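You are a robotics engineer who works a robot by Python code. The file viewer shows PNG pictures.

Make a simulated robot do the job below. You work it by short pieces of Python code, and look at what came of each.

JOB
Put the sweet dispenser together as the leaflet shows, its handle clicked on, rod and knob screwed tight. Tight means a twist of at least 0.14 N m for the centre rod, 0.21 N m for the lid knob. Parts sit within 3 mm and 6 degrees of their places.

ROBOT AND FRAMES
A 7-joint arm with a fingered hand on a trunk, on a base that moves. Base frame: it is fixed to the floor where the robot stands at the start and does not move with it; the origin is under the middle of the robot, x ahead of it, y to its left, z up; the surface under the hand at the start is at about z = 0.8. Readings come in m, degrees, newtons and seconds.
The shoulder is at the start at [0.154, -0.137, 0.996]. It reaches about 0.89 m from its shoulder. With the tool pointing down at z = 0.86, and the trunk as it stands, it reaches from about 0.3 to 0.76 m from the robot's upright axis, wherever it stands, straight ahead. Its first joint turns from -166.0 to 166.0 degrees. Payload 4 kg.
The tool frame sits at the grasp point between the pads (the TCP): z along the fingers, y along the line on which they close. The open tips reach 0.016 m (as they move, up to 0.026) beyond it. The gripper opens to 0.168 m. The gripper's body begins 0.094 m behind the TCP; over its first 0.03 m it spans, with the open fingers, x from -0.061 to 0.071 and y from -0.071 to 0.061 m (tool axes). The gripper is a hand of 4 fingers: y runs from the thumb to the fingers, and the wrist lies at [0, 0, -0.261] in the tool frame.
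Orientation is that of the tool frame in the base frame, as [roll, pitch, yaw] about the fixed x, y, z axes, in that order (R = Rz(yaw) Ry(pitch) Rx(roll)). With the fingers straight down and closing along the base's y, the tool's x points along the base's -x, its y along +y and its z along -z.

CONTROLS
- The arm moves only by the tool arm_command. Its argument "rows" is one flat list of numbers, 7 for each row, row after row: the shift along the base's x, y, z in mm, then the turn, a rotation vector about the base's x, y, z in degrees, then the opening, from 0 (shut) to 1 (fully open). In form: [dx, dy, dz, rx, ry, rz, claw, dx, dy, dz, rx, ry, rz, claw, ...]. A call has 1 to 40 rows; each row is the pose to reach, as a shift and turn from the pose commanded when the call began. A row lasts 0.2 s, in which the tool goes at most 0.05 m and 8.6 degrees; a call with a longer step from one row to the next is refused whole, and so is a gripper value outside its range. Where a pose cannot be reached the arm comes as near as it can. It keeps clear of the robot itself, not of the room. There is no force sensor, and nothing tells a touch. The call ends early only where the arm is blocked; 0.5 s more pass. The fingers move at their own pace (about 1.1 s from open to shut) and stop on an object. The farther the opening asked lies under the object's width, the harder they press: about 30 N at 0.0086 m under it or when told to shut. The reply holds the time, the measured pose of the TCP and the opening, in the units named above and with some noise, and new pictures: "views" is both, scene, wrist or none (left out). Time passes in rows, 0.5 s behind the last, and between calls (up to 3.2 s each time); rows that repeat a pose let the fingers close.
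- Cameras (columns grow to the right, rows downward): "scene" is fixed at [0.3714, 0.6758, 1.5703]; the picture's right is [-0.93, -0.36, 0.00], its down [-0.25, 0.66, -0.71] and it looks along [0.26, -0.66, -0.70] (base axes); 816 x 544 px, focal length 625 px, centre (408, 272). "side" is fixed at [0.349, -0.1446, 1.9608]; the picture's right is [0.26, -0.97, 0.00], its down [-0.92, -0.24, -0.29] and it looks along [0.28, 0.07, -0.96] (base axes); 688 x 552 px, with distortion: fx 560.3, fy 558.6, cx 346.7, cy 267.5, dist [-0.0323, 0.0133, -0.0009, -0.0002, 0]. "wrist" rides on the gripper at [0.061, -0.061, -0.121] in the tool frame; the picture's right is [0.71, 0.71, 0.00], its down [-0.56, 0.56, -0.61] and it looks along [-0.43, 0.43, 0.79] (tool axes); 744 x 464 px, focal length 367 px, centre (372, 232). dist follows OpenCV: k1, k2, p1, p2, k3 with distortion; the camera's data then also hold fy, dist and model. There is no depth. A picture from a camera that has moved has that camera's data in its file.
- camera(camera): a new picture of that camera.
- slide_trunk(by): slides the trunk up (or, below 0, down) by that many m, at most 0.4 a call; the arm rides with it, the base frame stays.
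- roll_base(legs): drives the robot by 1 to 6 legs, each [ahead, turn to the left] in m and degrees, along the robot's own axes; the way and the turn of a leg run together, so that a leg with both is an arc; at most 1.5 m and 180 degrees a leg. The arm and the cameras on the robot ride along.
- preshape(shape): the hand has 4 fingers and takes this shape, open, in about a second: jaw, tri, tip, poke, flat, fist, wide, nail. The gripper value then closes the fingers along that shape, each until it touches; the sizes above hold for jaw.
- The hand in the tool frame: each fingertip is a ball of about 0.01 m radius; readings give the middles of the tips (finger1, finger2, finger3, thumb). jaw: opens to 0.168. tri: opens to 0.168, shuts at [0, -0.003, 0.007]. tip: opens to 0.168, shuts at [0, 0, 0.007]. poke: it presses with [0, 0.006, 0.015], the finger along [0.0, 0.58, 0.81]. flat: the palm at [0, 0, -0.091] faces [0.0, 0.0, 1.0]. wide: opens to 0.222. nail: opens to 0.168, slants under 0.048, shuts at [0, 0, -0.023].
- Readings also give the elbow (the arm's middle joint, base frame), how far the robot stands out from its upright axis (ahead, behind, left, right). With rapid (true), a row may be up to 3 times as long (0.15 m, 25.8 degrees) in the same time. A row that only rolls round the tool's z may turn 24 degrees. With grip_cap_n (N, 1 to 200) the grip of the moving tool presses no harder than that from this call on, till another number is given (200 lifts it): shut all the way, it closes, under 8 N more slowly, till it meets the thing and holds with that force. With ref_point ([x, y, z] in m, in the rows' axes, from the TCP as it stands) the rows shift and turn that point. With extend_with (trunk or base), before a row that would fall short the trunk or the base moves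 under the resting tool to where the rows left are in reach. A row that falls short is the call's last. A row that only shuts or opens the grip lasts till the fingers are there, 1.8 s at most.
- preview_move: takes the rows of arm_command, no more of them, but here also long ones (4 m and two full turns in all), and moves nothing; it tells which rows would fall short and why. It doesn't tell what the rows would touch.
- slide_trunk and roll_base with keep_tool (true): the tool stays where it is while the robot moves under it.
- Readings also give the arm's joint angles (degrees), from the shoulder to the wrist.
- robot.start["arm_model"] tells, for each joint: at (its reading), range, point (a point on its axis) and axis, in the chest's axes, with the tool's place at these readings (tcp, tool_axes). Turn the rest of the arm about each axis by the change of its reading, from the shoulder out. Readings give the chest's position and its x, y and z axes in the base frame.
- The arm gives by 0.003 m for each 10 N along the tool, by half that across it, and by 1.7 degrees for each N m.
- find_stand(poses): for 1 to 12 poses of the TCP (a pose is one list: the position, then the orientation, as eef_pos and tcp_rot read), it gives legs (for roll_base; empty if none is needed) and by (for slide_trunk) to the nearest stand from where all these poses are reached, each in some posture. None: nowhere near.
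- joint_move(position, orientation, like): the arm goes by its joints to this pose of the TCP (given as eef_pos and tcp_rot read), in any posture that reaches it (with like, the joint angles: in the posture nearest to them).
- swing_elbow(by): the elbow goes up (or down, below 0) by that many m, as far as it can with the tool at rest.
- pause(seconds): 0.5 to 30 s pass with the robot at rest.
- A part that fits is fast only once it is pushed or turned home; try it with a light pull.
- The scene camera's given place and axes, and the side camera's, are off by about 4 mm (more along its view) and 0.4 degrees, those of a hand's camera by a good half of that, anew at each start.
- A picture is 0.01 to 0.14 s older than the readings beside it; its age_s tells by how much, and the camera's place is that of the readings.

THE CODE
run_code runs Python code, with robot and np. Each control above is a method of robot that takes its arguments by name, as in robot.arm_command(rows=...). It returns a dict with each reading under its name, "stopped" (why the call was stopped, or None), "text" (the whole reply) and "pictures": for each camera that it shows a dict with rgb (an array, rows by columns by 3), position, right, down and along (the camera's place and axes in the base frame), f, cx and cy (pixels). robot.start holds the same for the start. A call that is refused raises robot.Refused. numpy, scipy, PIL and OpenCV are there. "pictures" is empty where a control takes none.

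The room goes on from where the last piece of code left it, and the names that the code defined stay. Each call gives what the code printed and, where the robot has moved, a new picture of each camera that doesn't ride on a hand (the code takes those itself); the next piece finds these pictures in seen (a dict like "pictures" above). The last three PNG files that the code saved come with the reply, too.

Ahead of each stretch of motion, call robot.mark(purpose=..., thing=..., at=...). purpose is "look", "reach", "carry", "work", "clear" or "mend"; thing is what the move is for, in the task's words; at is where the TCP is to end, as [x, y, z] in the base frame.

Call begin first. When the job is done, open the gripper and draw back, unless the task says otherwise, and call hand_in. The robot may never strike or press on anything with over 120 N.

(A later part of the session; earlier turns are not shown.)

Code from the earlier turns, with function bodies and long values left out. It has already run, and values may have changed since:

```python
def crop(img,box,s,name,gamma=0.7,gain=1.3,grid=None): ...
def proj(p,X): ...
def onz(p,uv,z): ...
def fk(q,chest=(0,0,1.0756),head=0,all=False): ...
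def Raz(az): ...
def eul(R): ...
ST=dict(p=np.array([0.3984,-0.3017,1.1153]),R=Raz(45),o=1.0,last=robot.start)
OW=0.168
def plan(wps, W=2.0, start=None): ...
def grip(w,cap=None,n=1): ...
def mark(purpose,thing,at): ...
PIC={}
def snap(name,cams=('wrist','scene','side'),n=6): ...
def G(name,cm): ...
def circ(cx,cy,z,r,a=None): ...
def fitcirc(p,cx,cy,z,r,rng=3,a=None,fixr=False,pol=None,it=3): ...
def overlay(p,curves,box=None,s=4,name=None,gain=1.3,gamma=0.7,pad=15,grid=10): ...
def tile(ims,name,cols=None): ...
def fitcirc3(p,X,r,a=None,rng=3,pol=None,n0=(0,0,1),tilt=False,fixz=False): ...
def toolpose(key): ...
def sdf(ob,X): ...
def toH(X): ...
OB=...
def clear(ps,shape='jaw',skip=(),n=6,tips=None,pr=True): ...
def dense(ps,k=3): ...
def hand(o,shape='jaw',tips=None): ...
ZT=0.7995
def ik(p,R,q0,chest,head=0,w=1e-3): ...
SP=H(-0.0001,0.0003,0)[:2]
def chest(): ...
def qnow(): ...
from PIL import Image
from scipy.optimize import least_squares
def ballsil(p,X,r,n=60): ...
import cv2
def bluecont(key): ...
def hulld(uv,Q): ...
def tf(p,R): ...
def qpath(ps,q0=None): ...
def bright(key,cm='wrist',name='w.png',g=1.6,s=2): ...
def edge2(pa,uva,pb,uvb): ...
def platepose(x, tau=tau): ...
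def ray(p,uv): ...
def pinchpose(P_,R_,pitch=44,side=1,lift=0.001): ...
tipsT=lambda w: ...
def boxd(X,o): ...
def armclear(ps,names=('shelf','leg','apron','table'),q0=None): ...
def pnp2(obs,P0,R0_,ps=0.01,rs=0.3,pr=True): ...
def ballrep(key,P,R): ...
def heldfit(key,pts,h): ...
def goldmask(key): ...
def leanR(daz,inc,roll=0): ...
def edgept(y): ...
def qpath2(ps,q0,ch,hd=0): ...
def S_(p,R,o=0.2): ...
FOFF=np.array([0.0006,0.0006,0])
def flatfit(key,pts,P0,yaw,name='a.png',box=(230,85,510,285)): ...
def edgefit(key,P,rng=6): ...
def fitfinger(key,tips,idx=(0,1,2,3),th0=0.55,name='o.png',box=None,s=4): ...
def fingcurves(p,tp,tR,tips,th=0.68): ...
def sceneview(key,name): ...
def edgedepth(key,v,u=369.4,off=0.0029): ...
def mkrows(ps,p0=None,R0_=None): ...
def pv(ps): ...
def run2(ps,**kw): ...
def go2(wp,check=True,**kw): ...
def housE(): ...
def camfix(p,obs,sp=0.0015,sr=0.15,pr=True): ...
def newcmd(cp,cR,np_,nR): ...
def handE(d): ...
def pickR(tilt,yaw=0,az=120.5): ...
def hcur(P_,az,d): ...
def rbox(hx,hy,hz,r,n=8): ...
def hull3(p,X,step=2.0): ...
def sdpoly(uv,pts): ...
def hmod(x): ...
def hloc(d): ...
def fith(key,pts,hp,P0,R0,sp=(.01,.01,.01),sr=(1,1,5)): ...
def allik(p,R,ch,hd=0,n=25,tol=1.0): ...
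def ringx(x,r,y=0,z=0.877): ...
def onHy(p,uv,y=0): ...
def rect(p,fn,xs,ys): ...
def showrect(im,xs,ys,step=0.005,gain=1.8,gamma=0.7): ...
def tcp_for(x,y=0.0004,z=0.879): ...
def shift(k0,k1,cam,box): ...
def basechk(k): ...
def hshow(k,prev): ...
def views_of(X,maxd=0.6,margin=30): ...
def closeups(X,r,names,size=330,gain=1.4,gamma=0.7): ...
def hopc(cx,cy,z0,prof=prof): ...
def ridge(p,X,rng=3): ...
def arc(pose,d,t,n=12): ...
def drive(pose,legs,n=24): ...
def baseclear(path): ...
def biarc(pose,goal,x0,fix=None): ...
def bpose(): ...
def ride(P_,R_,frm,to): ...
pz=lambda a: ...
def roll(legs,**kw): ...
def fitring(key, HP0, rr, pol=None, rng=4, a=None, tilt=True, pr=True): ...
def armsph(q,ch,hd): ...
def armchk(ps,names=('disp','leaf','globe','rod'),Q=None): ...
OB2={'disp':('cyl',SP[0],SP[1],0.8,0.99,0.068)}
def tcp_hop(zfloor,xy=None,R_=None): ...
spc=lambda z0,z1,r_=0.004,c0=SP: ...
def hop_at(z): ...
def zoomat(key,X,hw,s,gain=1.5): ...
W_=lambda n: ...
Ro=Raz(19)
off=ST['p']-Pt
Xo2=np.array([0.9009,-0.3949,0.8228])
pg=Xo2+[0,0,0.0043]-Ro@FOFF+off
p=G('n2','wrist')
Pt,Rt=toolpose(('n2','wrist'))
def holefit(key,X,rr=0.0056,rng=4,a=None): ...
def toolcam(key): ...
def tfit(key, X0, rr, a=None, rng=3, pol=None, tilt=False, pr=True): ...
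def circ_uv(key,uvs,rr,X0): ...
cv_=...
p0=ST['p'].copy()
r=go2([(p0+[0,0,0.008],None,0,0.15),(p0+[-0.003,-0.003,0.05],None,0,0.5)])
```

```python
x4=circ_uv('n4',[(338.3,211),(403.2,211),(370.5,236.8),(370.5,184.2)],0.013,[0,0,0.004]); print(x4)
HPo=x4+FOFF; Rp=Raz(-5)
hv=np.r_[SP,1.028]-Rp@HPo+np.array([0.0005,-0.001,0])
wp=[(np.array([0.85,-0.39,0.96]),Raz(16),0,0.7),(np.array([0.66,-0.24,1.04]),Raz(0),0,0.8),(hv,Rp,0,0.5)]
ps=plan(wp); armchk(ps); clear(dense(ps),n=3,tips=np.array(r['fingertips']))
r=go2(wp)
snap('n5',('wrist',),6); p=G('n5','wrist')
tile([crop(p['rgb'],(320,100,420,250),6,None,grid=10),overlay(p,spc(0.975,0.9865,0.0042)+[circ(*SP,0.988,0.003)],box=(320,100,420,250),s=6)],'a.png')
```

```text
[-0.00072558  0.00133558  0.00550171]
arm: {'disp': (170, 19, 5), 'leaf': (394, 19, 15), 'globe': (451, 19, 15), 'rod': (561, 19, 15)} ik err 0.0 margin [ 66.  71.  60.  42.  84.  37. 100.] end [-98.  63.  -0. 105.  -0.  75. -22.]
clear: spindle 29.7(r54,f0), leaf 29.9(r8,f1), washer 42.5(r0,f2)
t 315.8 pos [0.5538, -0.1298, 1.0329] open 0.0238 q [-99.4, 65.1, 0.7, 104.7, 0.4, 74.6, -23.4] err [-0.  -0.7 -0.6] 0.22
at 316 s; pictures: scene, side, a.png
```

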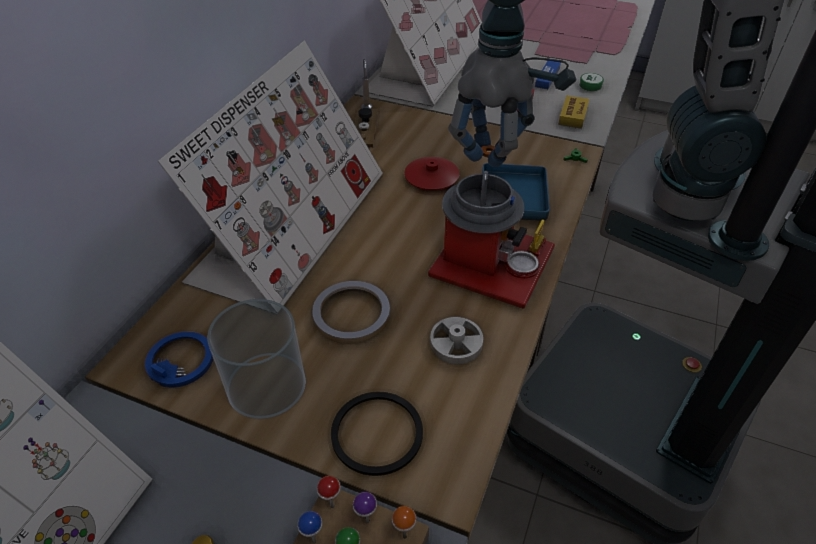

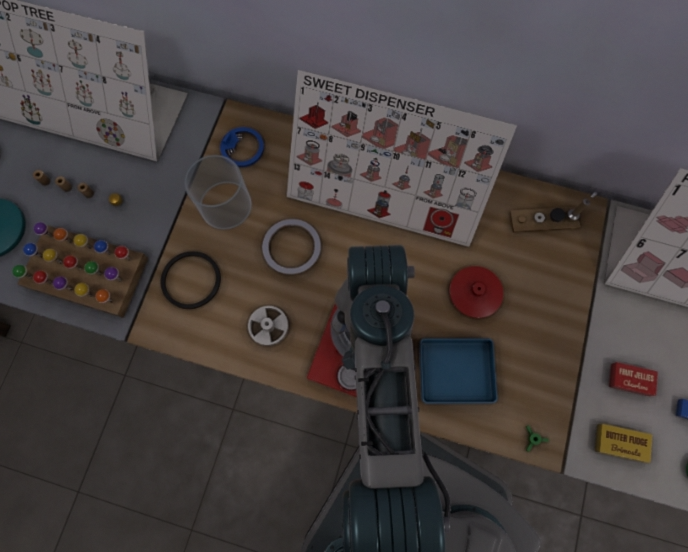

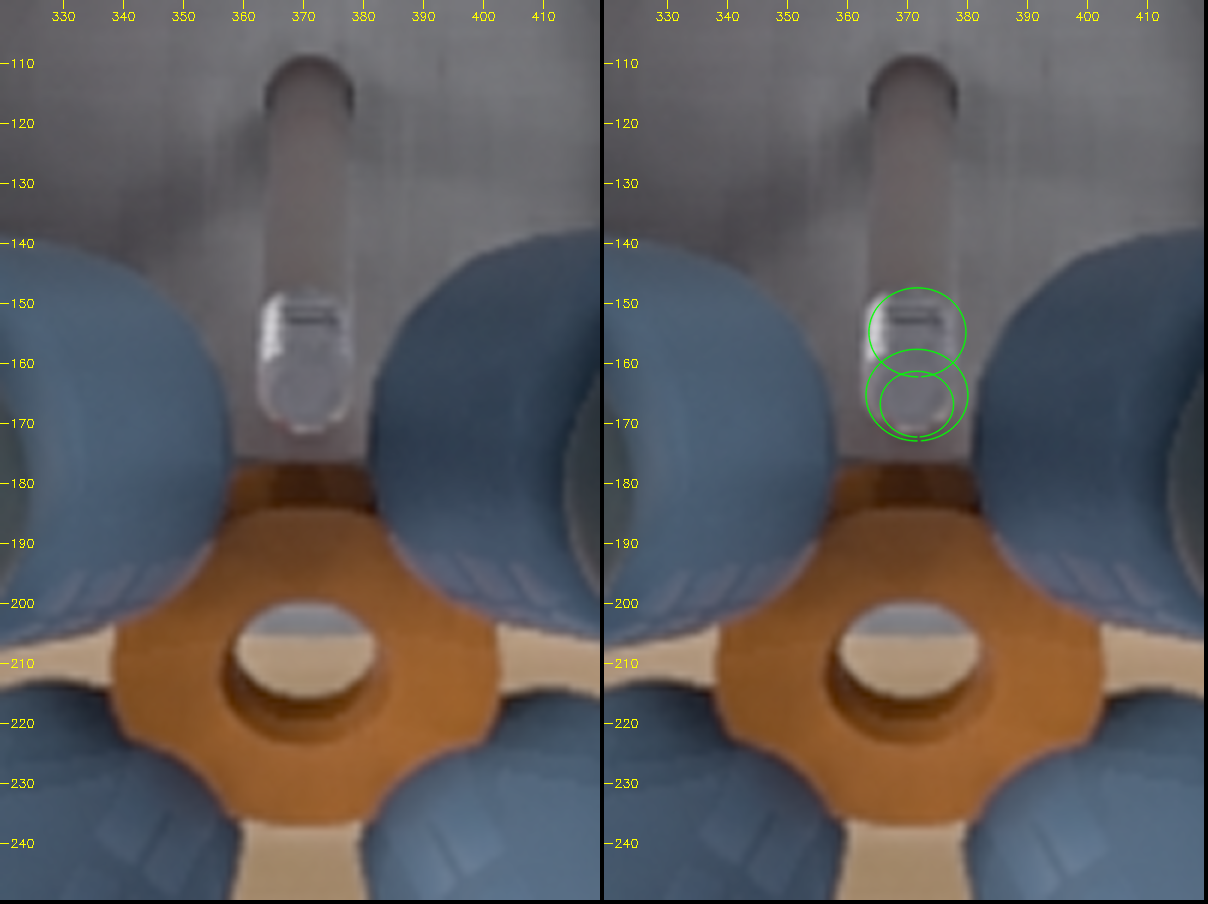

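```python
Pt,Rt=toolpose(('n5','wrist')); Xs=onz(p,(370.5,165.7),0.988); Xh=Pt+Rt@HPo; d=Xs-Xh; print(d,Xh,ST['p']-Pt)
for z in(0.958,0.954,0.950,0.946,0.942,0.938):
    print(z,end=' '); clear([(np.r_[SP,z]-Rp@FOFF,Rp,0.031/OW)],n=2,skip=('spindle',))
# real finger outline against my model, in the scene camera
snap('n5',('scene',),6); psc=G('n5','scene'); S=hand(0.0238,'jaw',np.array(r['fingertips']))
overlay(psc,[ballsil(psc,Pt+Rt@(s_[:3]+FOFF),s_[3],20) for s_ in S if s_[2]>-0.06],box=(440,95,530,175),s=10,name='a.png',gain=2);
```

```text
[ 0.00029844 -0.00038027 -0.04006391] [ 0.55388664 -0.12710102  1.02806391] [ 0.00150632 -0.00088345 -0.00006472]
0.958 clear: tub 2.4(r0,f3), step 9.0(r0,f3)
0.954 clear: tub -0.1(r0,f3), step 6.1(r0,f3)
0.95 clear: tub -1.9(r0,f3), step 3.7(r0,f3)
0.946 clear: tub -3.2(r0,f3), step 1.8(r0,f3)
0.942 clear: tub -4.7(r0,f3), step -0.7(r0,f3)
0.938 clear: tub -7.5(r0,f3), hopper -2.2(r0,f0)
at 316 s; pictures: a.png
```

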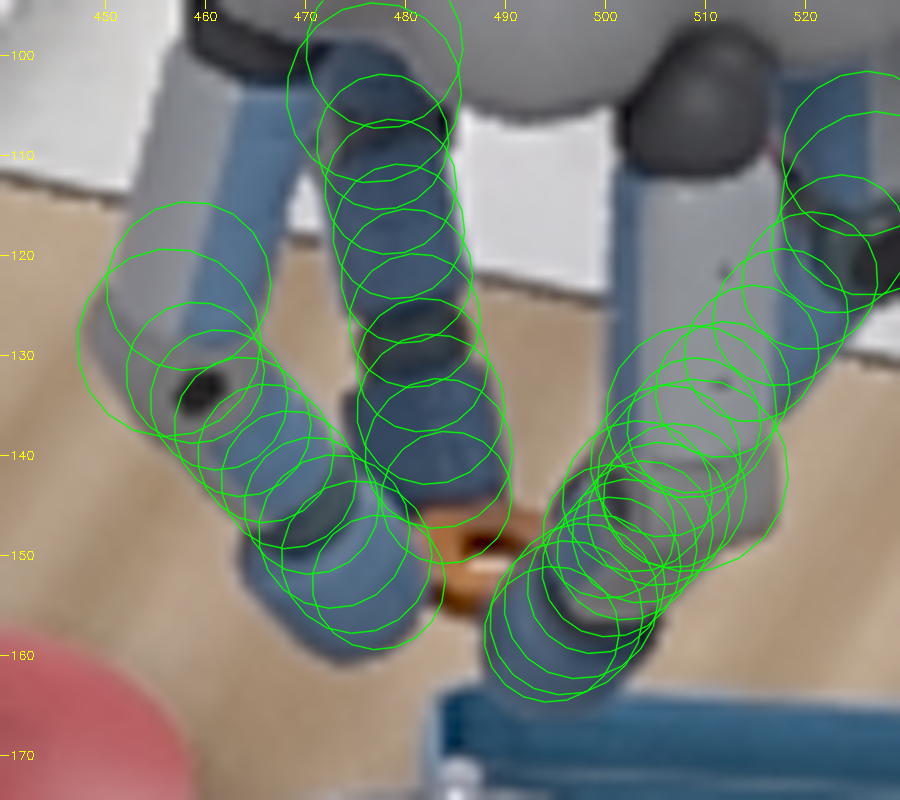

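```python
p5=ST['p'].copy()
def at(z): return p5+np.r_[d[:2],z-Xh[2]]     # z: height of the spacer's top
r=go2([(at(1.0),Rp,0,0.4),(at(0.984),Rp,0,0.1),(at(0.9525),Rp,0,0.3)])
snap('n6',('wrist',),3); print(r['fingertips'])
crop(PIC['n6','wrist']['rgb'],(230,80,510,330),3.5,'a.png',grid=20);
```

```text
t 318.1 pos [0.5533, -0.1295, 0.9575] open 0.0237 q [-104.5, 71.3, 8.2, 111.5, 0.2, 60.3, -24.2] err [-0.8  0.  -0.4] 0.24
[[0.0201, 0.0006, 0.0052], [0.0004, 0.0196, 0.0058], [-0.0183, -0.0003, 0.0062], [-0.0006, -0.0191, 0.0056]]
at 318 s; pictures: scene, side, a.png
```

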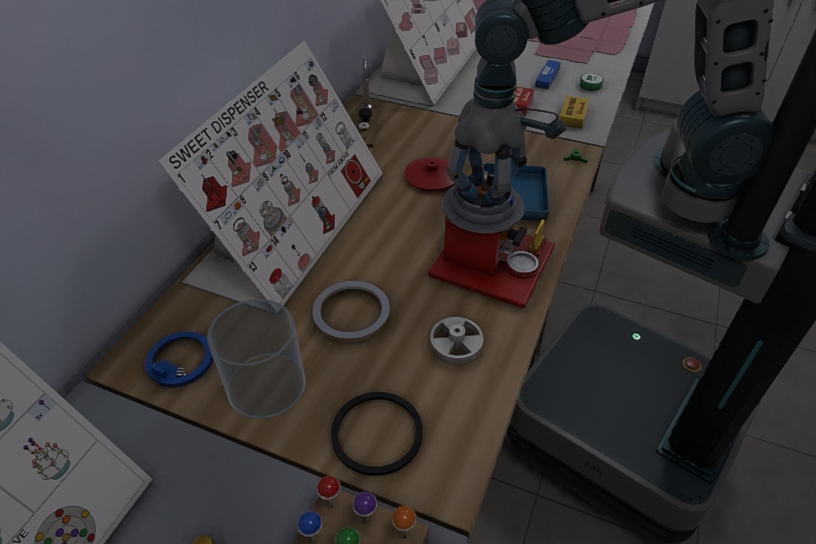

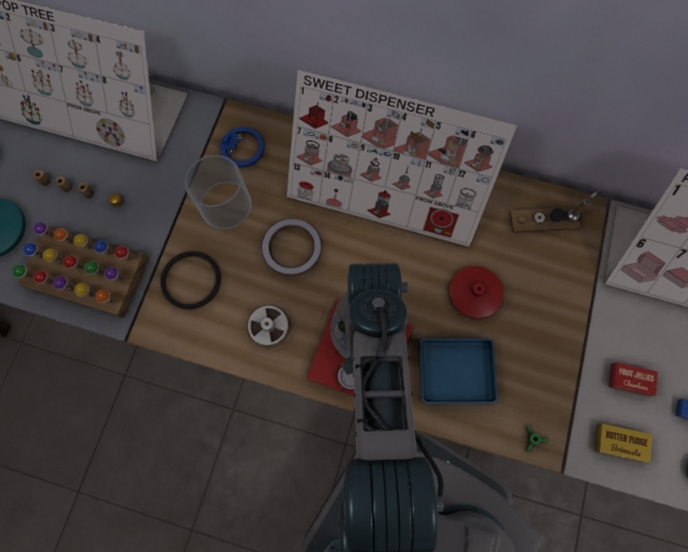

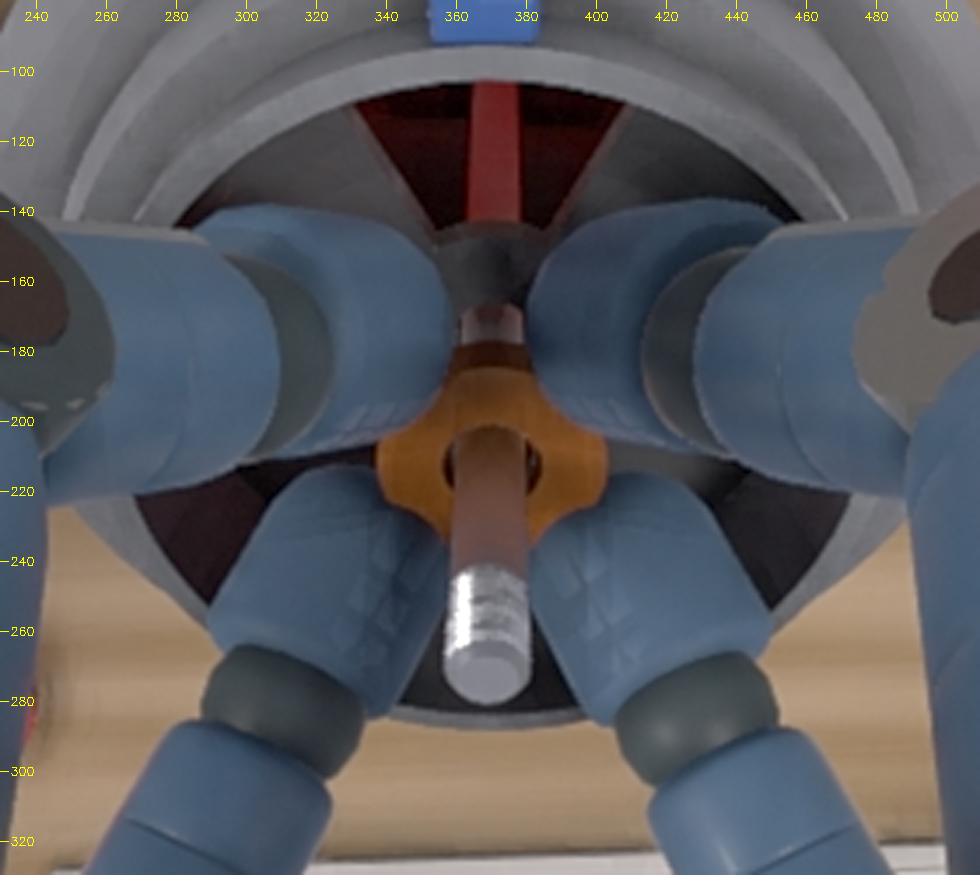

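```python
names=['dish2','dish3','dish4','dish5','dish6','g1','g2','g3','g4','g5','g6','g7','g8','g9','g10','f4','f5','f6','f7','f8']
ims=[]
for nm in names:
    P_=PIC[nm,'wrist']; Pt_,Rt_=toolpose((nm,'wrist'))
    print(nm,Pt_.round(4),np.round(eul(Rt_)),np.round(np.array(P_['tips'])*1e3,1).tolist() if 'tips' in P_ else '')
    im=crop(P_['rgb'],(240,90,500,330),1.05,None); cv2.putText(im,nm,(4,14),cv2.FONT_HERSHEY_SIMPLEX,0.5,(255,255,0),1); ims.append(im)
tile(ims,'a.png',5)
vs=views_of([0.583,0.265,0.80],0.6,10); print([(v[0],v[1],v[3]) for v in vs])
```

```text
dish2 [ 0.5643 -0.4958  0.9135] [180.   0. 161.] [[52.9, 0.1, 6.8], [0.6, 53.4, 7.0], [-52.4, 0.3, 7.1], [0.4, -53.0, 6.1]]
dish3 [ 0.587  -0.5076  0.8192] [-180.    0.  160.] [[47.2, 0.2, 7.3], [0.2, 47.3, 7.1], [-46.7, -0.8, 7.0], [0.1, -47.1, 7.5]]
dish4 [ 0.5873 -0.5072  0.8194] [-180.    0.  160.] [[40.2, -0.5, 6.6], [0.1, 40.4, 7.0], [-38.3, -0.1, 7.3], [0.3, -38.2, 6.5]]
dish5 [ 0.5873 -0.5072  0.8194] [-180.    0.  160.] [[40.2, -0.5, 6.6], [0.1, 40.4, 7.0], [-38.3, -0.1, 7.3], [0.3, -38.2, 6.5]]
dish6 [ 0.5878 -0.506   0.8454] [-180.    0.  160.] [[33.2, -0.2, 7.0], [0.1, 34.1, 6.7], [-31.8, -0.4, 6.9], [-0.1, -31.1, 7.1]]
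g1 [0.463  0.2214 0.8381] [-180.    0.   86.] [[57.9, -0.5, 6.8], [-0.1, 58.7, 7.4], [-59.2, 0.5, 6.6], [0.1, -53.5, 6.7]]
g2 [0.463  0.2214 0.8381] [-180.    0.   86.] [[57.9, -0.5, 6.8], [-0.1, 58.7, 7.4], [-59.2, 0.5, 6.6], [0.1, -53.5, 6.7]]
g3 [0.4677 0.2193 0.829 ] [-180.   -0.   86.] [[15.1, 0.2, 7.4], [0.5, 13.5, 7.5], [-13.1, -0.1, 7.3], [0.2, -15.3, 7.0]]
g4 [0.4674 0.2204 0.8403] [180.   0.  86.] [[15.1, 0.2, 7.4], [0.2, 13.7, 7.1], [-13.1, -0.1, 7.3], [0.2, -15.3, 7.0]]
g5 [ 0.4853 -0.1196  0.9412] [90.  1. 85.] [[9.0, -0.7, 6.7], [0.0, 7.6, 7.0], [-7.9, 0.0, 8.3], [0.5, -8.8, 6.6]]
g6 [0.466  0.2221 0.7949] [180.  -0.  86.] [[125.5, 0.0, -14.2], [0.7, 30.0, -23.5], [-125.2, -0.2, -13.9], [0.0, -29.9, -23.6]]
g7 [0.4658 0.22   0.7916] [180.  -0.  86.] [[127.1, -0.6, -15.7], [0.7, 30.0, -23.5], [-129.4, 0.3, -17.5], [0.0, -29.9, -23.6]]
g8 [0.4663 0.2186 0.7913] [180.   0.  86.] [[128.1, 0.4, -17.6], [0.6, 21.1, -24.3], [-128.0, -0.3, -17.3], [-0.2, -21.8, -23.5]]
g9 [0.4652 0.2211 0.8235] [-180.   -0.   86.] [[124.0, 0.1, -12.2], [-0.2, 12.4, -23.8], [-123.9, 0.5, -11.9], [0.1, -13.3, -23.1]]
g10 [0.4652 0.2211 0.8235] [-180.   -0.   86.] [[124.0, 0.1, -12.2], [-0.2, 12.4, -23.8], [-123.9, 0.5, -11.9], [0.1, -13.3, -23.1]]
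f4 [0.6692 0.1338 0.0294] [134.   0. 112.] [[113.3, -0.1, -2.0], [-0.2, 7.8, 5.8], [-112.8, -0.8, -3.7], [0.1, -9.5, 5.3]]
f5 [0.6302 0.1195 0.0743] [134.  -0. 112.] [[97.2, -0.8, 4.7], [-0.2, 7.8, 5.8], [-96.9, -0.3, 5.2], [0.1, -9.5, 5.3]]
f6 [0.6302 0.1195 0.0743] [134.  -0. 112.] [[97.2, -0.8, 4.7], [-0.2, 7.8, 5.8], [-96.9, -0.3, 5.2], [0.1, -9.5, 5.3]]
f7 [0.2795 0.0405 0.0914] [180.   0. 112.] [[97.2, -0.8, 4.7], [-0.2, 7.8, 5.8], [-96.9, -0.3, 5.2], [0.2, -8.9, 6.1]]
f8 [0.2793 0.0416 0.3695] [180.   0. 112.] [[97.2, -0.8, 4.7], [-0.2, 7.8, 5.8], [-96.9, -0.3, 5.2], [0.2, -8.9, 6.1]]
[('g8', np.float64(0.202), 32), ('g7', np.float64(0.203), 32), ('g6', np.float64(0.205), 33), ('g9', np.float64(0.222), 39), ('g10', np.float64(0.222), 39), ('g0', np.float64(0.222), 39), ('g3', np.float64(0.223), 41), ('g4', np.float64(0.231), 43), ('g1', np.float64(0.233), 42), ('g2', np.float64(0.233), 42), ('h4', np.float64(0.262), 35), ('h3', np.float64(0.281), 32), ('h6', np.float64(0.282), 28), ('h5', np.float64(0.286), 29), ('h7', np.float64(0.29), 27), ('i4', np.float64(0.299), 39), ('i5', np.float64(0.301), 39), ('h8', np.float64(0.307), 32), ('i3', np.float64(0.316), -9), ('i2', np.float64(0.319), -15), ('i1', np.float64(0.32), -14), ('i0', np.float64(0.342), -14), ('dish9', np.float64(0.484), 18), ('dish8', np.float64(0.486), 18), ('k12', np.float64(0.51), 33), ('dish7', np.float64(0.524), 29)]
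at 318 s; pictures: a.png
```

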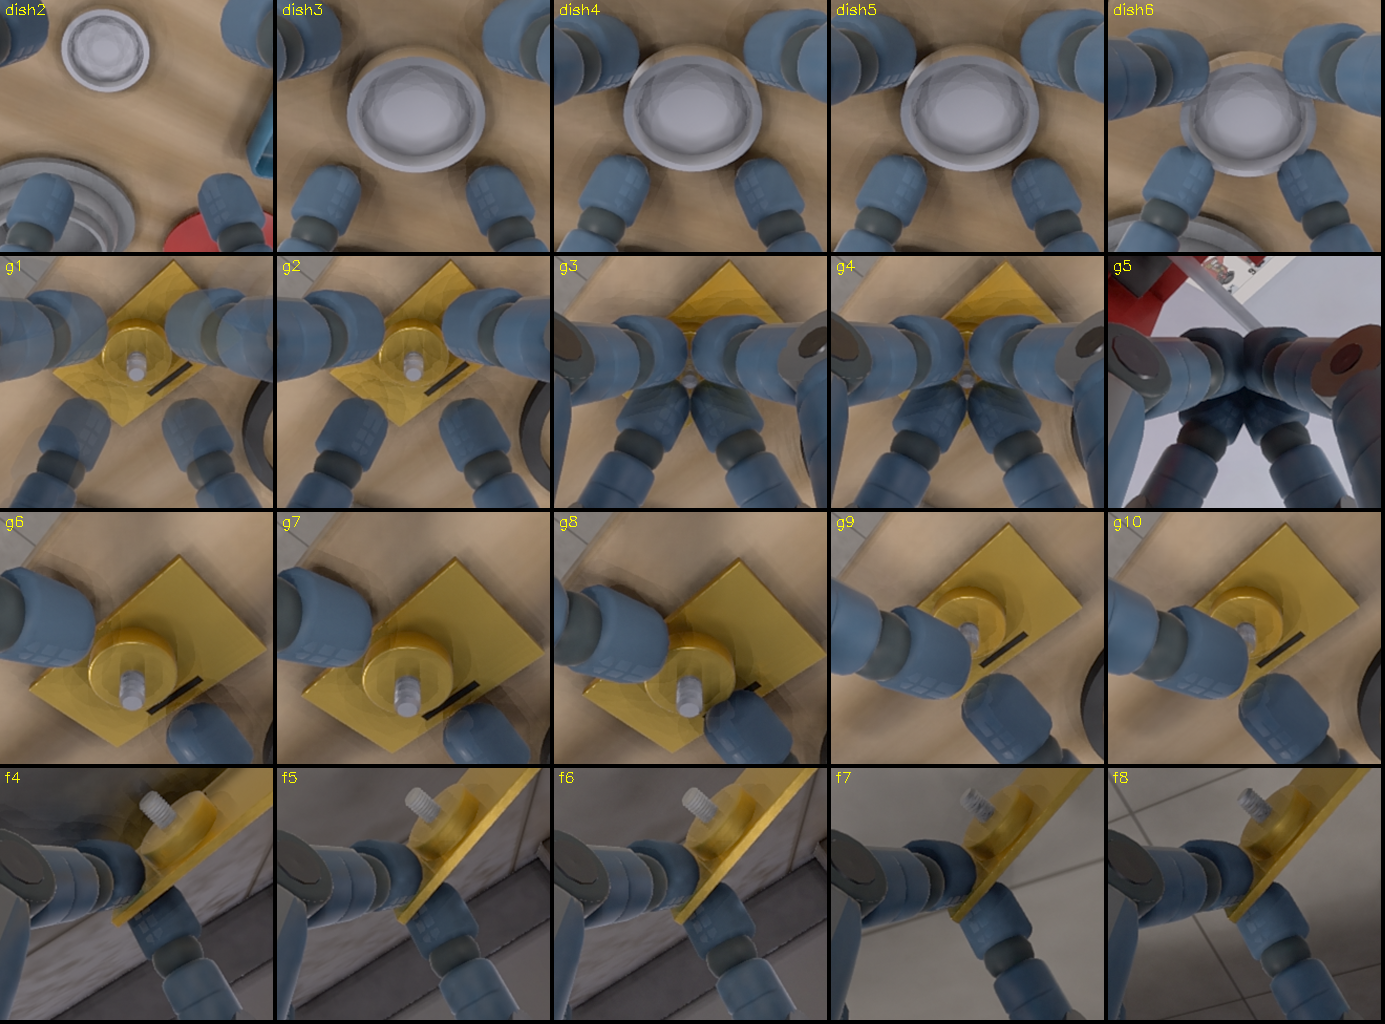

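```python
psc=G('k12','scene'); Pt_,Rt_=toolpose(('k12','wrist')); tp=np.array(PIC['k12','wrist']['tips']); print(tp)
a=overlay(psc,[ballsil(psc,Pt_+Rt_@(t+FOFF),0.0093) for t in tp],box=(570,235,715,355),s=7,gain=2.2)
Image.fromarray(a).save('a.png')
tile(closeups([0.583,0.265,0.803],0.075,['g8','g9','h4','h3','h6','h7','i4','i5','k12'],size=440,gain=1.8,gamma=0.6),'b.png',3)
```

```text
[[ 0.0759  0.0001  0.0071]
 [-0.0003  0.0752  0.0071]
 [-0.0758 -0.0003  0.0065]
 [-0.0002 -0.077   0.0067]]
at 318 s; pictures: a.png, b.png
```

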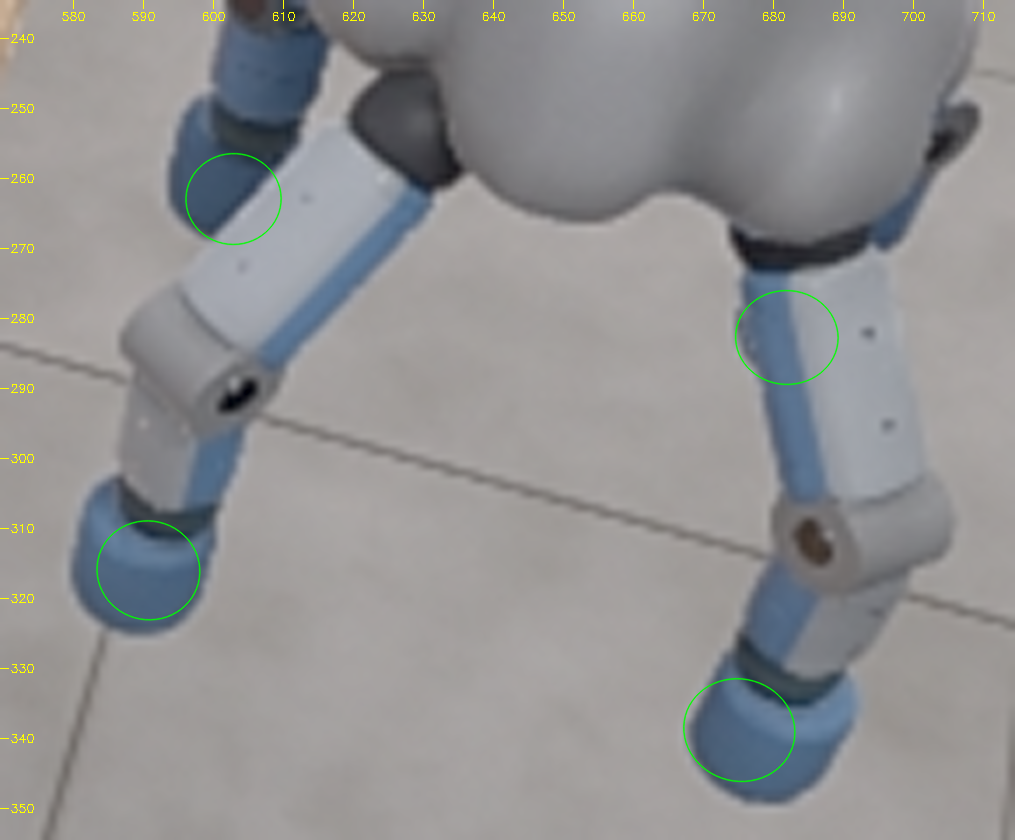

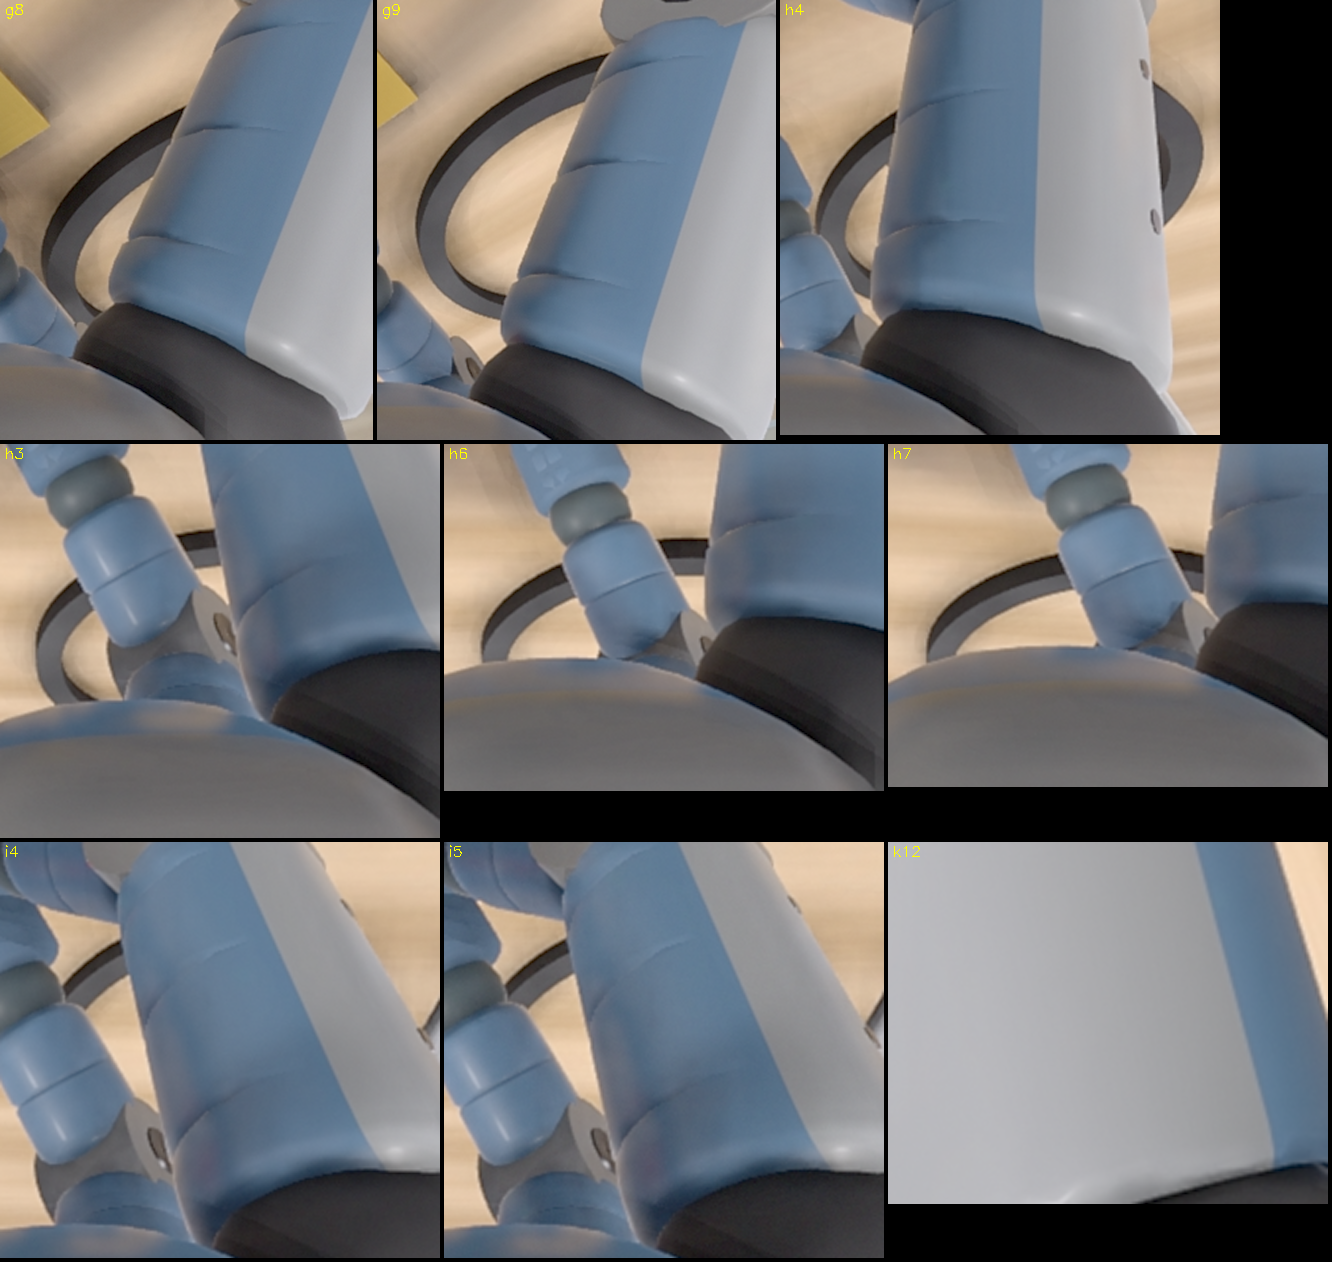

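```python
sd2=G('k12','side'); sc2=G('k12','scene')
print('side outer',fitcirc(sd2,0.583,0.265,ZT+0.003,0.065),'inner',fitcirc(sd2,0.583,0.265,ZT+0.003,0.054))
def gk(x): 
    cx,cy,z0,h,ro,ri=x; return [circ(cx,cy,z0+h,ro,np.arange(0,361,3)),circ(cx,cy,z0+h,ri,np.arange(0,361,3)),circ(cx,cy,z0,ro,np.arange(0,361,3)),circ(cx,cy,z0,ri,np.arange(0,361,3))]
ims=[]
for nm,bx in(('g9',(470,200,640,400)),('h6',None),('g8',(470,230,640,420))):
    q_=G(nm,'wrist'); im=overlay(q_,gk([0.583,0.265,ZT,0.006,0.065,0.0545]),s=4,box=bx,gain=1.8,gamma=0.6,pad=4); ims.append(im)
tile([ims[0],ims[2]],'a.png'); Image.fromarray(ims[1]).save('b.png')
tile([overlay(q_,gk([0.583,0.265,ZT,0.006,0.065,0.0545]),s=s_,gain=1.8,gamma=0.6,pad=4) for q_,s_ in((sc2,7),(sd2,8))],'c.png')
```

```text
side outer (array([0.58337713, 0.26755597, 0.06535877]), 0.14703760047212985, 1.0) inner (array([0.58316793, 0.2674931 , 0.05335881]), 0.1482282728011675, 1.0)
at 318 s; pictures: a.png, b.png, c.png
```

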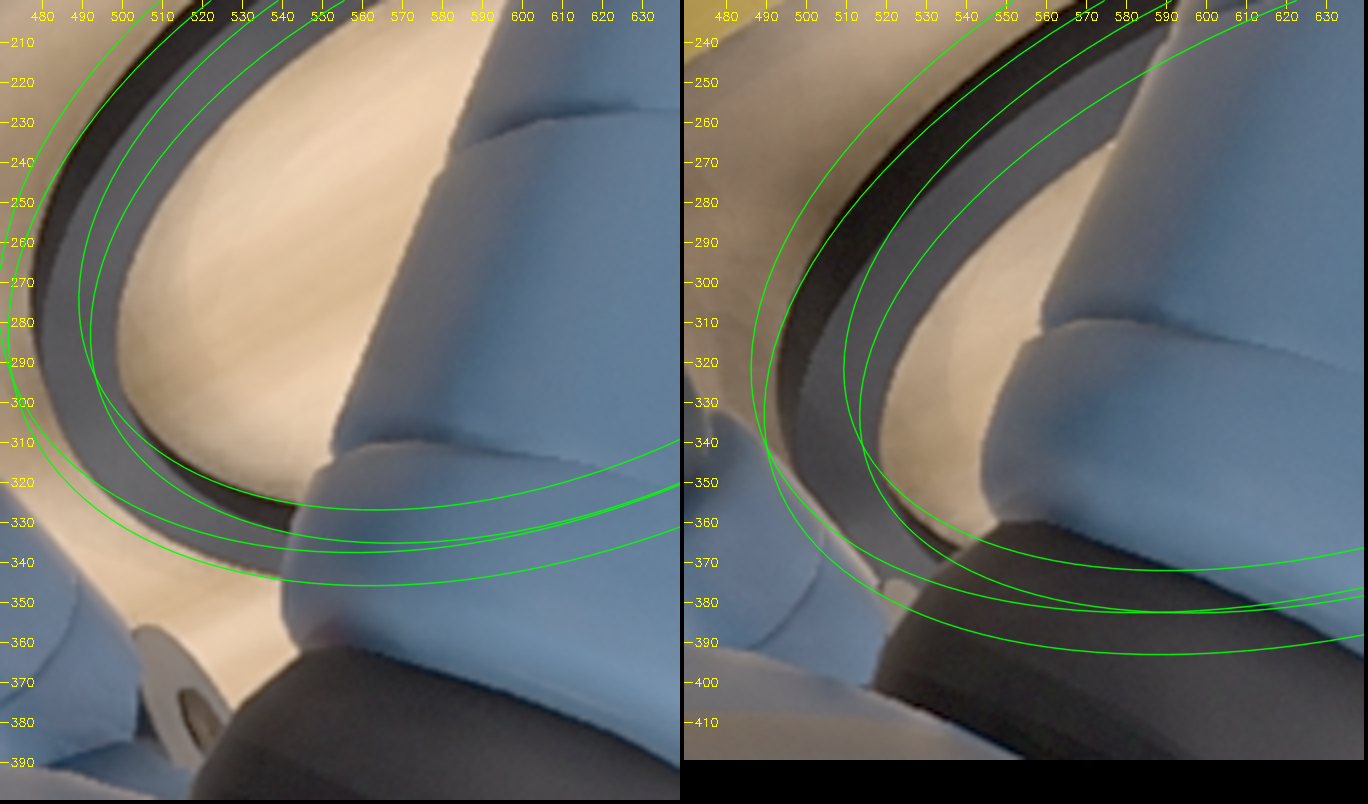

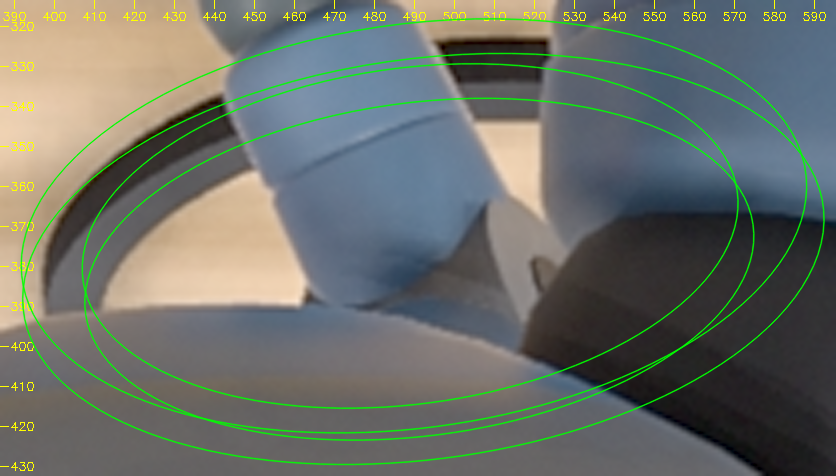

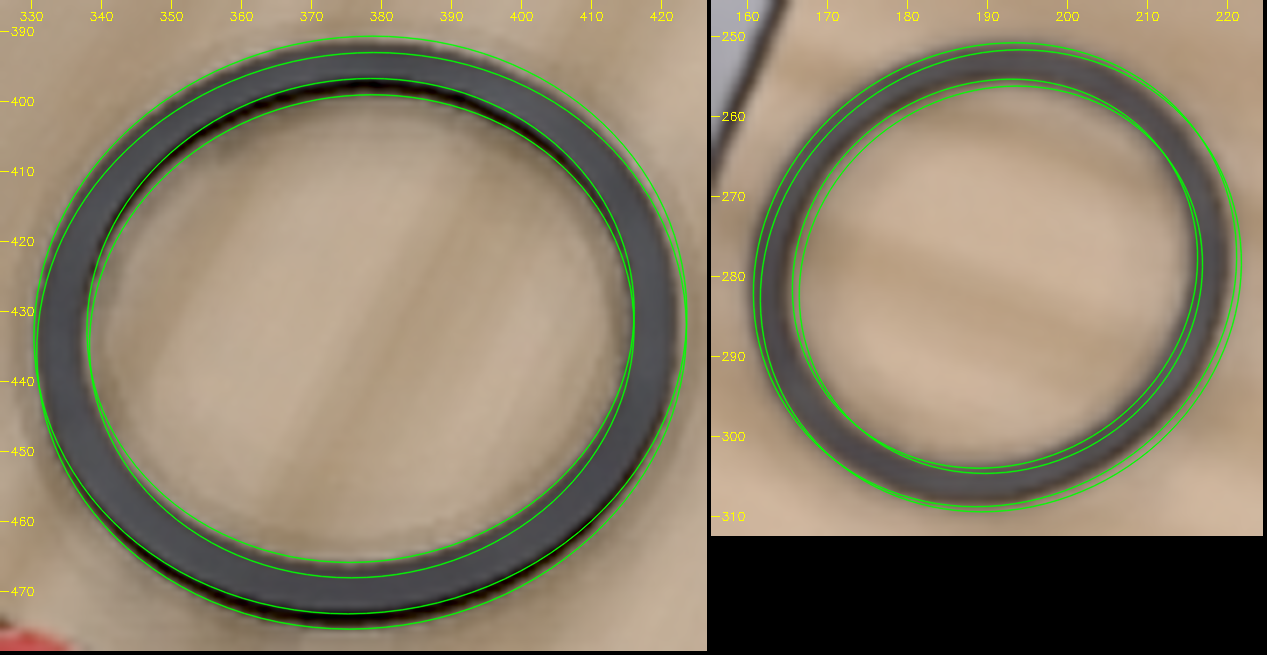

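```python
LS=np.array([0.19,0.09,12.])
def plan3(pose,goal,l1,x0,fix=None):
    p1=drive(pose,[l1])[-1]; return [list(l1)]+biarc(p1,goal,x0,fix)
def sweep(legs,q=None,names=('disp','leaf','globe','rod')):
    q=qnow() if q is None else q; path=drive(bpose(),legs,12); best={}; cz=chest()[0][2]
    for x,y,h in path:
        ch=np.array([x,y,cz]); S=armsph(q,ch,h); P_,R_=fk(q[:7],ch,h); Hs=hand(ST['o']*OW); S=np.vstack([S,np.c_[P_+Hs[:,:3]@R_.T,Hs[:,3]]])
        for n in names:
            d=(sdf(OB2[n] if n in OB2 else OB[n],S[:,:3])-S[:,3]).min(); best[n]=min(best.get(n,9),round(d,3))
    print('legs',legs,'base/chest clear',baseclear(path),best,'tcp end',P_.round(3),'x range',path[:,0].min().round(2),path[:,0].max().round(2))
q_up=ik(at(1.035),Rp,qnow(),*chest())[0]
for l1 in([-0.10,85],[-0.13,90],[-0.16,90],[-0.12,100]):
    sweep(plan3(bpose(),LS,l1,[.35,0,.2,-60],fix=lambda v:v[1]),q_up)
for l1 in([-0.16,100],[-0.2,110]):
    p1=drive(bpose(),[l1])[-1]; print(p1)
def two(pose,goal,x0):
    f=lambda v:np.r_[(drive(pose,[(v[0],v[1]),(v[2],v[3])])[-1]-goal)*[1e3,1e3,10],(v[0]-x0[0])*10]
    v=least_squares(f,x0,x_scale=[.1,10,.1,10]).x; return [[round(float(v[0]),4),round(float(v[1]),1)],[round(float(v[2]),4),round(float(v[3]),1)]]
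for d0 in(-0.08,-0.12,-0.16): sweep(two(bpose(),LS,[d0,130,0.6,-100]),q_up)
```

```text
legs [[-0.1, 85], [0.668, -0.0], [-0.1959, -55.8]] base/chest clear (np.float64(-0.136), np.float64(-0.116)) {'disp': np.float64(0.033), 'leaf': np.float64(0.318), 'globe': np.float64(0.28), 'rod': np.float64(0.488)} tcp end [0.413 0.491 1.04 ] x range 0.08 0.33
legs [[-0.13, 90], [0.5771, 0.0], [-0.0589, -60.8]] base/chest clear (np.float64(-0.033), np.float64(-0.023)) {'disp': np.float64(0.033), 'leaf': np.float64(0.318), 'globe': np.float64(0.332), 'rod': np.float64(0.488)} tcp end [0.413 0.491 1.04 ] x range 0.06 0.23
legs [[-0.16, 90], [0.5636, -0.0], [-0.0193, -60.8]] base/chest clear (np.float64(0.003), np.float64(-0.002)) {'disp': np.float64(0.033), 'leaf': np.float64(0.318), 'globe': np.float64(0.333), 'rod': np.float64(0.488)} tcp end [0.413 0.491 1.04 ] x range 0.04 0.2
legs [[-0.12, 100], [0.4577, 0.0], [0.0895, -70.8]] base/chest clear (np.float64(0.023), np.float64(0.035)) {'disp': np.float64(0.033), 'leaf': np.float64(0.318), 'globe': np.float64(0.331), 'rod': np.float64(0.488)} tcp end [0.413 0.491 1.04 ] x range 0.08 0.19
[ 0.04631509 -0.44490053 82.8       ]
[ 0.02950913 -0.47343208 92.8       ]
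legs [[-0.08, 175.5], [0.6799, -146.3]] base/chest clear (np.float64(0.001), np.float64(-0.065)) {'disp': np.float64(0.033), 'leaf': np.float64(0.318), 'globe': np.float64(0.327), 'rod': np.float64(0.488)} tcp end [0.413 0.492 1.04 ] x range -0.02 0.19
legs [[-0.12, 173.8], [0.7092, -144.6]] base/chest clear (np.float64(0.007), np.float64(-0.053)) {'disp': np.float64(0.033), 'leaf': np.float64(0.318), 'globe': np.float64(0.329), 'rod': np.float64(0.488)} tcp end [0.413 0.492 1.04 ] x range -0.03 0.19
legs [[-0.16, 172.1], [0.7385, -142.9]] base/chest clear (np.float64(0.015), np.float64(-0.042)) {'disp': np.float64(0.033), 'leaf': np.float64(0.318), 'globe': np.float64(0.33), 'rod': np.float64(0.488)} tcp end [0.413 0.492 1.04 ] x range -0.04 0.19
at 318 s; pictures: none, as the robot has not moved
```

```python
def search3(pose,goal,d1s,t1s,x0,need=0.035):
    out=[]
    for d1 in d1s:
        for t1 in t1s:
            lg=plan3(pose,goal,[round(float(d1),3),float(t1)],x0,fix=lambda v:v[1]); bc=baseclear(drive(pose,lg,16))
            e=np.abs(drive(pose,lg)[-1]-goal)
            if min(bc)>=need and e[:2].max()<0.002 and lg[2][0]*lg[1][0]>=0: out.append((sum(abs(a)+abs(b)/200 for a,b in lg),lg,bc))
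    out.sort(key=lambda t:t[0]); return out
res=search3(bpose(),LS,np.arange(-0.12,-0.25,-0.02),np.arange(90,116,4),[.35,0,.2,-60])
for t in res[:4]: print(t)
legsRL=res[0][1]; sweep(legsRL,q_up)
```

```text
(1.5682, [[-0.16, 98.0], [0.4642, 0.0], [0.11, -68.8]], (np.float64(0.035), np.float64(0.039)))
(1.5879999999999999, [[-0.2, 94.0], [0.4944, -0.0], [0.0996, -64.8]], (np.float64(0.044), np.float64(0.038)))
(1.6054, [[-0.18, 98.0], [0.4563, 0.0], [0.1351, -68.8]], (np.float64(0.041), np.float64(0.039)))
(1.608, [[-0.24, 90.0], [0.5278, -0.0], [0.0862, -60.8]], (np.float64(0.044), np.float64(0.037)))
legs [[-0.16, 98.0], [0.4642, 0.0], [0.11, -68.8]] base/chest clear (np.float64(0.036), np.float64(0.039)) {'disp': np.float64(0.033), 'leaf': np.float64(0.318), 'globe': np.float64(0.332), 'rod': np.float64(0.488)} tcp end [0.413 0.491 1.04 ] x range 0.04 0.19
at 318 s; pictures: none, as the robot has not moved
```

```python
mark('clear','orange spacer',at(1.035))
r=grip(0.031)
r=go2([(at(0.99),Rp,0.031,0.5),(at(1.035),Rp,0.06,0.8)])
snap('n7',('wrist',),5); p=G('n7','wrist')
X7,n7,HP7,cv_=fitring('n7',toolpose(('n7','wrist'))[1].T@(np.r_[SP,0.952]-toolpose(('n7','wrist'))[0]),0.043,rng=4,tilt=False); print(toH(X7))
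overlay(p,[circ(X7[0],X7[1],X7[2]-0.023,0.013),circ(X7[0],X7[1],X7[2]-0.029,0.013)],box=(270,30,470,230),s=4,name='a.png');
```

```text
t 319.4 pos [0.5529, -0.1291, 0.9576] rot [-179.9, 0.0, 130.2] open 0.0321 q [-104.5, 71.3, 8.2, 111.6, 0.1, 60.3, -24.2] stopped None err mm [-1.2  0.4 -0.3] deg 0.22
tips [[0.024, 0.0007, 0.0055], [0.0005, 0.0232, 0.0064], [-0.0241, -0.0008, 0.0065], [-0.0002, -0.0254, 0.0062]]
t 320.7 pos [0.5529, -0.1288, 1.0404] open 0.0609 q [-101.2, 67.1, 1.6, 102.6, 0.4, 75.9, -23.5] err [-1.2  0.7 -0. ] 0.22
n7 centre in tool [-2.   0.8 89.7] tilt world deg [0. 0.] med 0.08 44
[-0.00097671 -0.00063901  0.95061688]
at 321 s; pictures: scene, side, a.png
```

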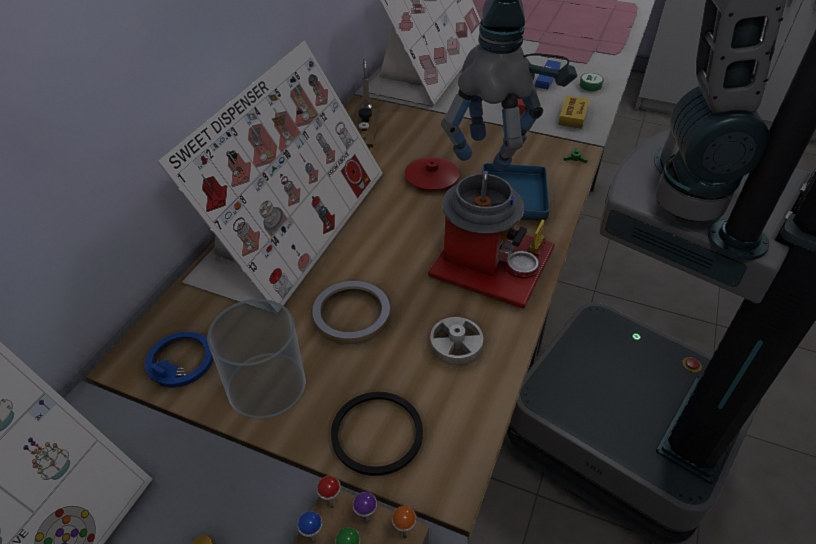

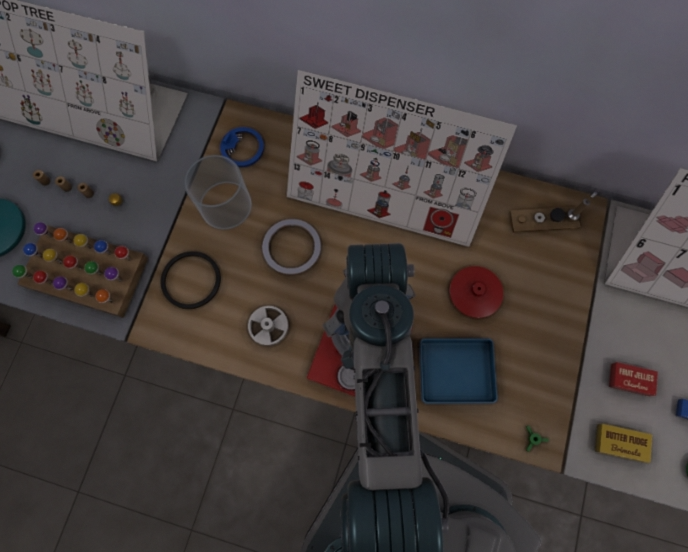

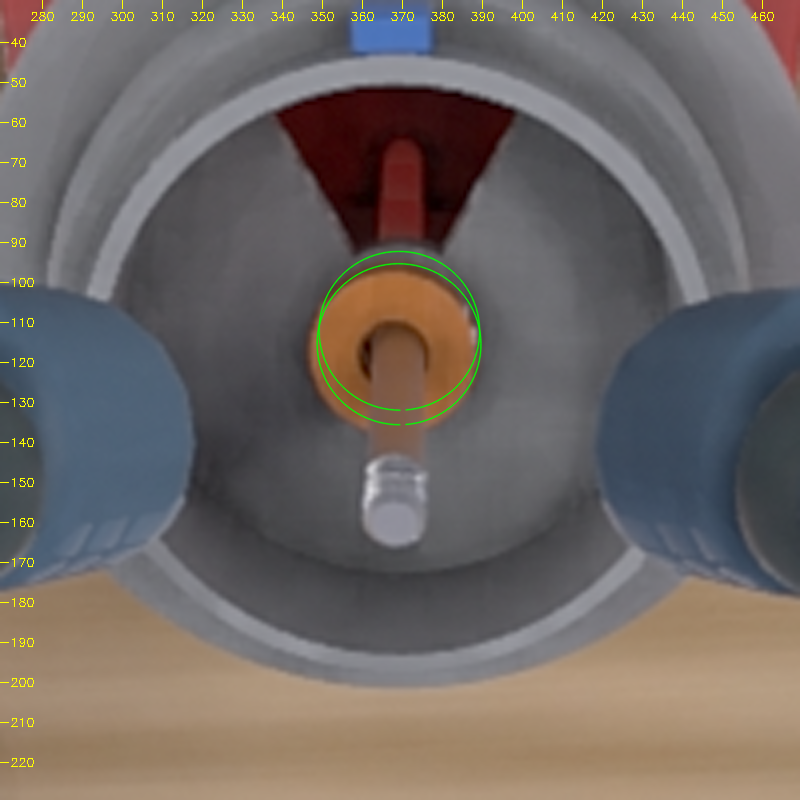

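```python
gC=np.array([0.5833,0.2675,ZT])
mark('reach','gasket',gC+[0,0,0.017])
r=roll([[-0.2,94.0]])
lg=biarc(bpose(),LS,[.49,0,.1,-65],fix=lambda v:v[1]); sweep(lg)
```

```text
t 325.9 None base [0.0079, -0.465, 75.1] tcp [-0.2468, -0.0762, 1.0394] [-179.8, 0.1, -137.7] q [-93.5, 57.7, -2.6, 107.1, 0.3, 75.5, -21.7] open 0.0613
legs [[0.529, -0.0], [0.0669, -63.1]] base/chest clear (np.float64(0.047), np.float64(0.032)) {'disp': np.float64(0.24), 'leaf': np.float64(0.516), 'globe': np.float64(0.334), 'rod': np.float64(0.826)} tcp end [0.413 0.492 1.04 ] x range 0.01 0.19
at 326 s; pictures: scene, side
```

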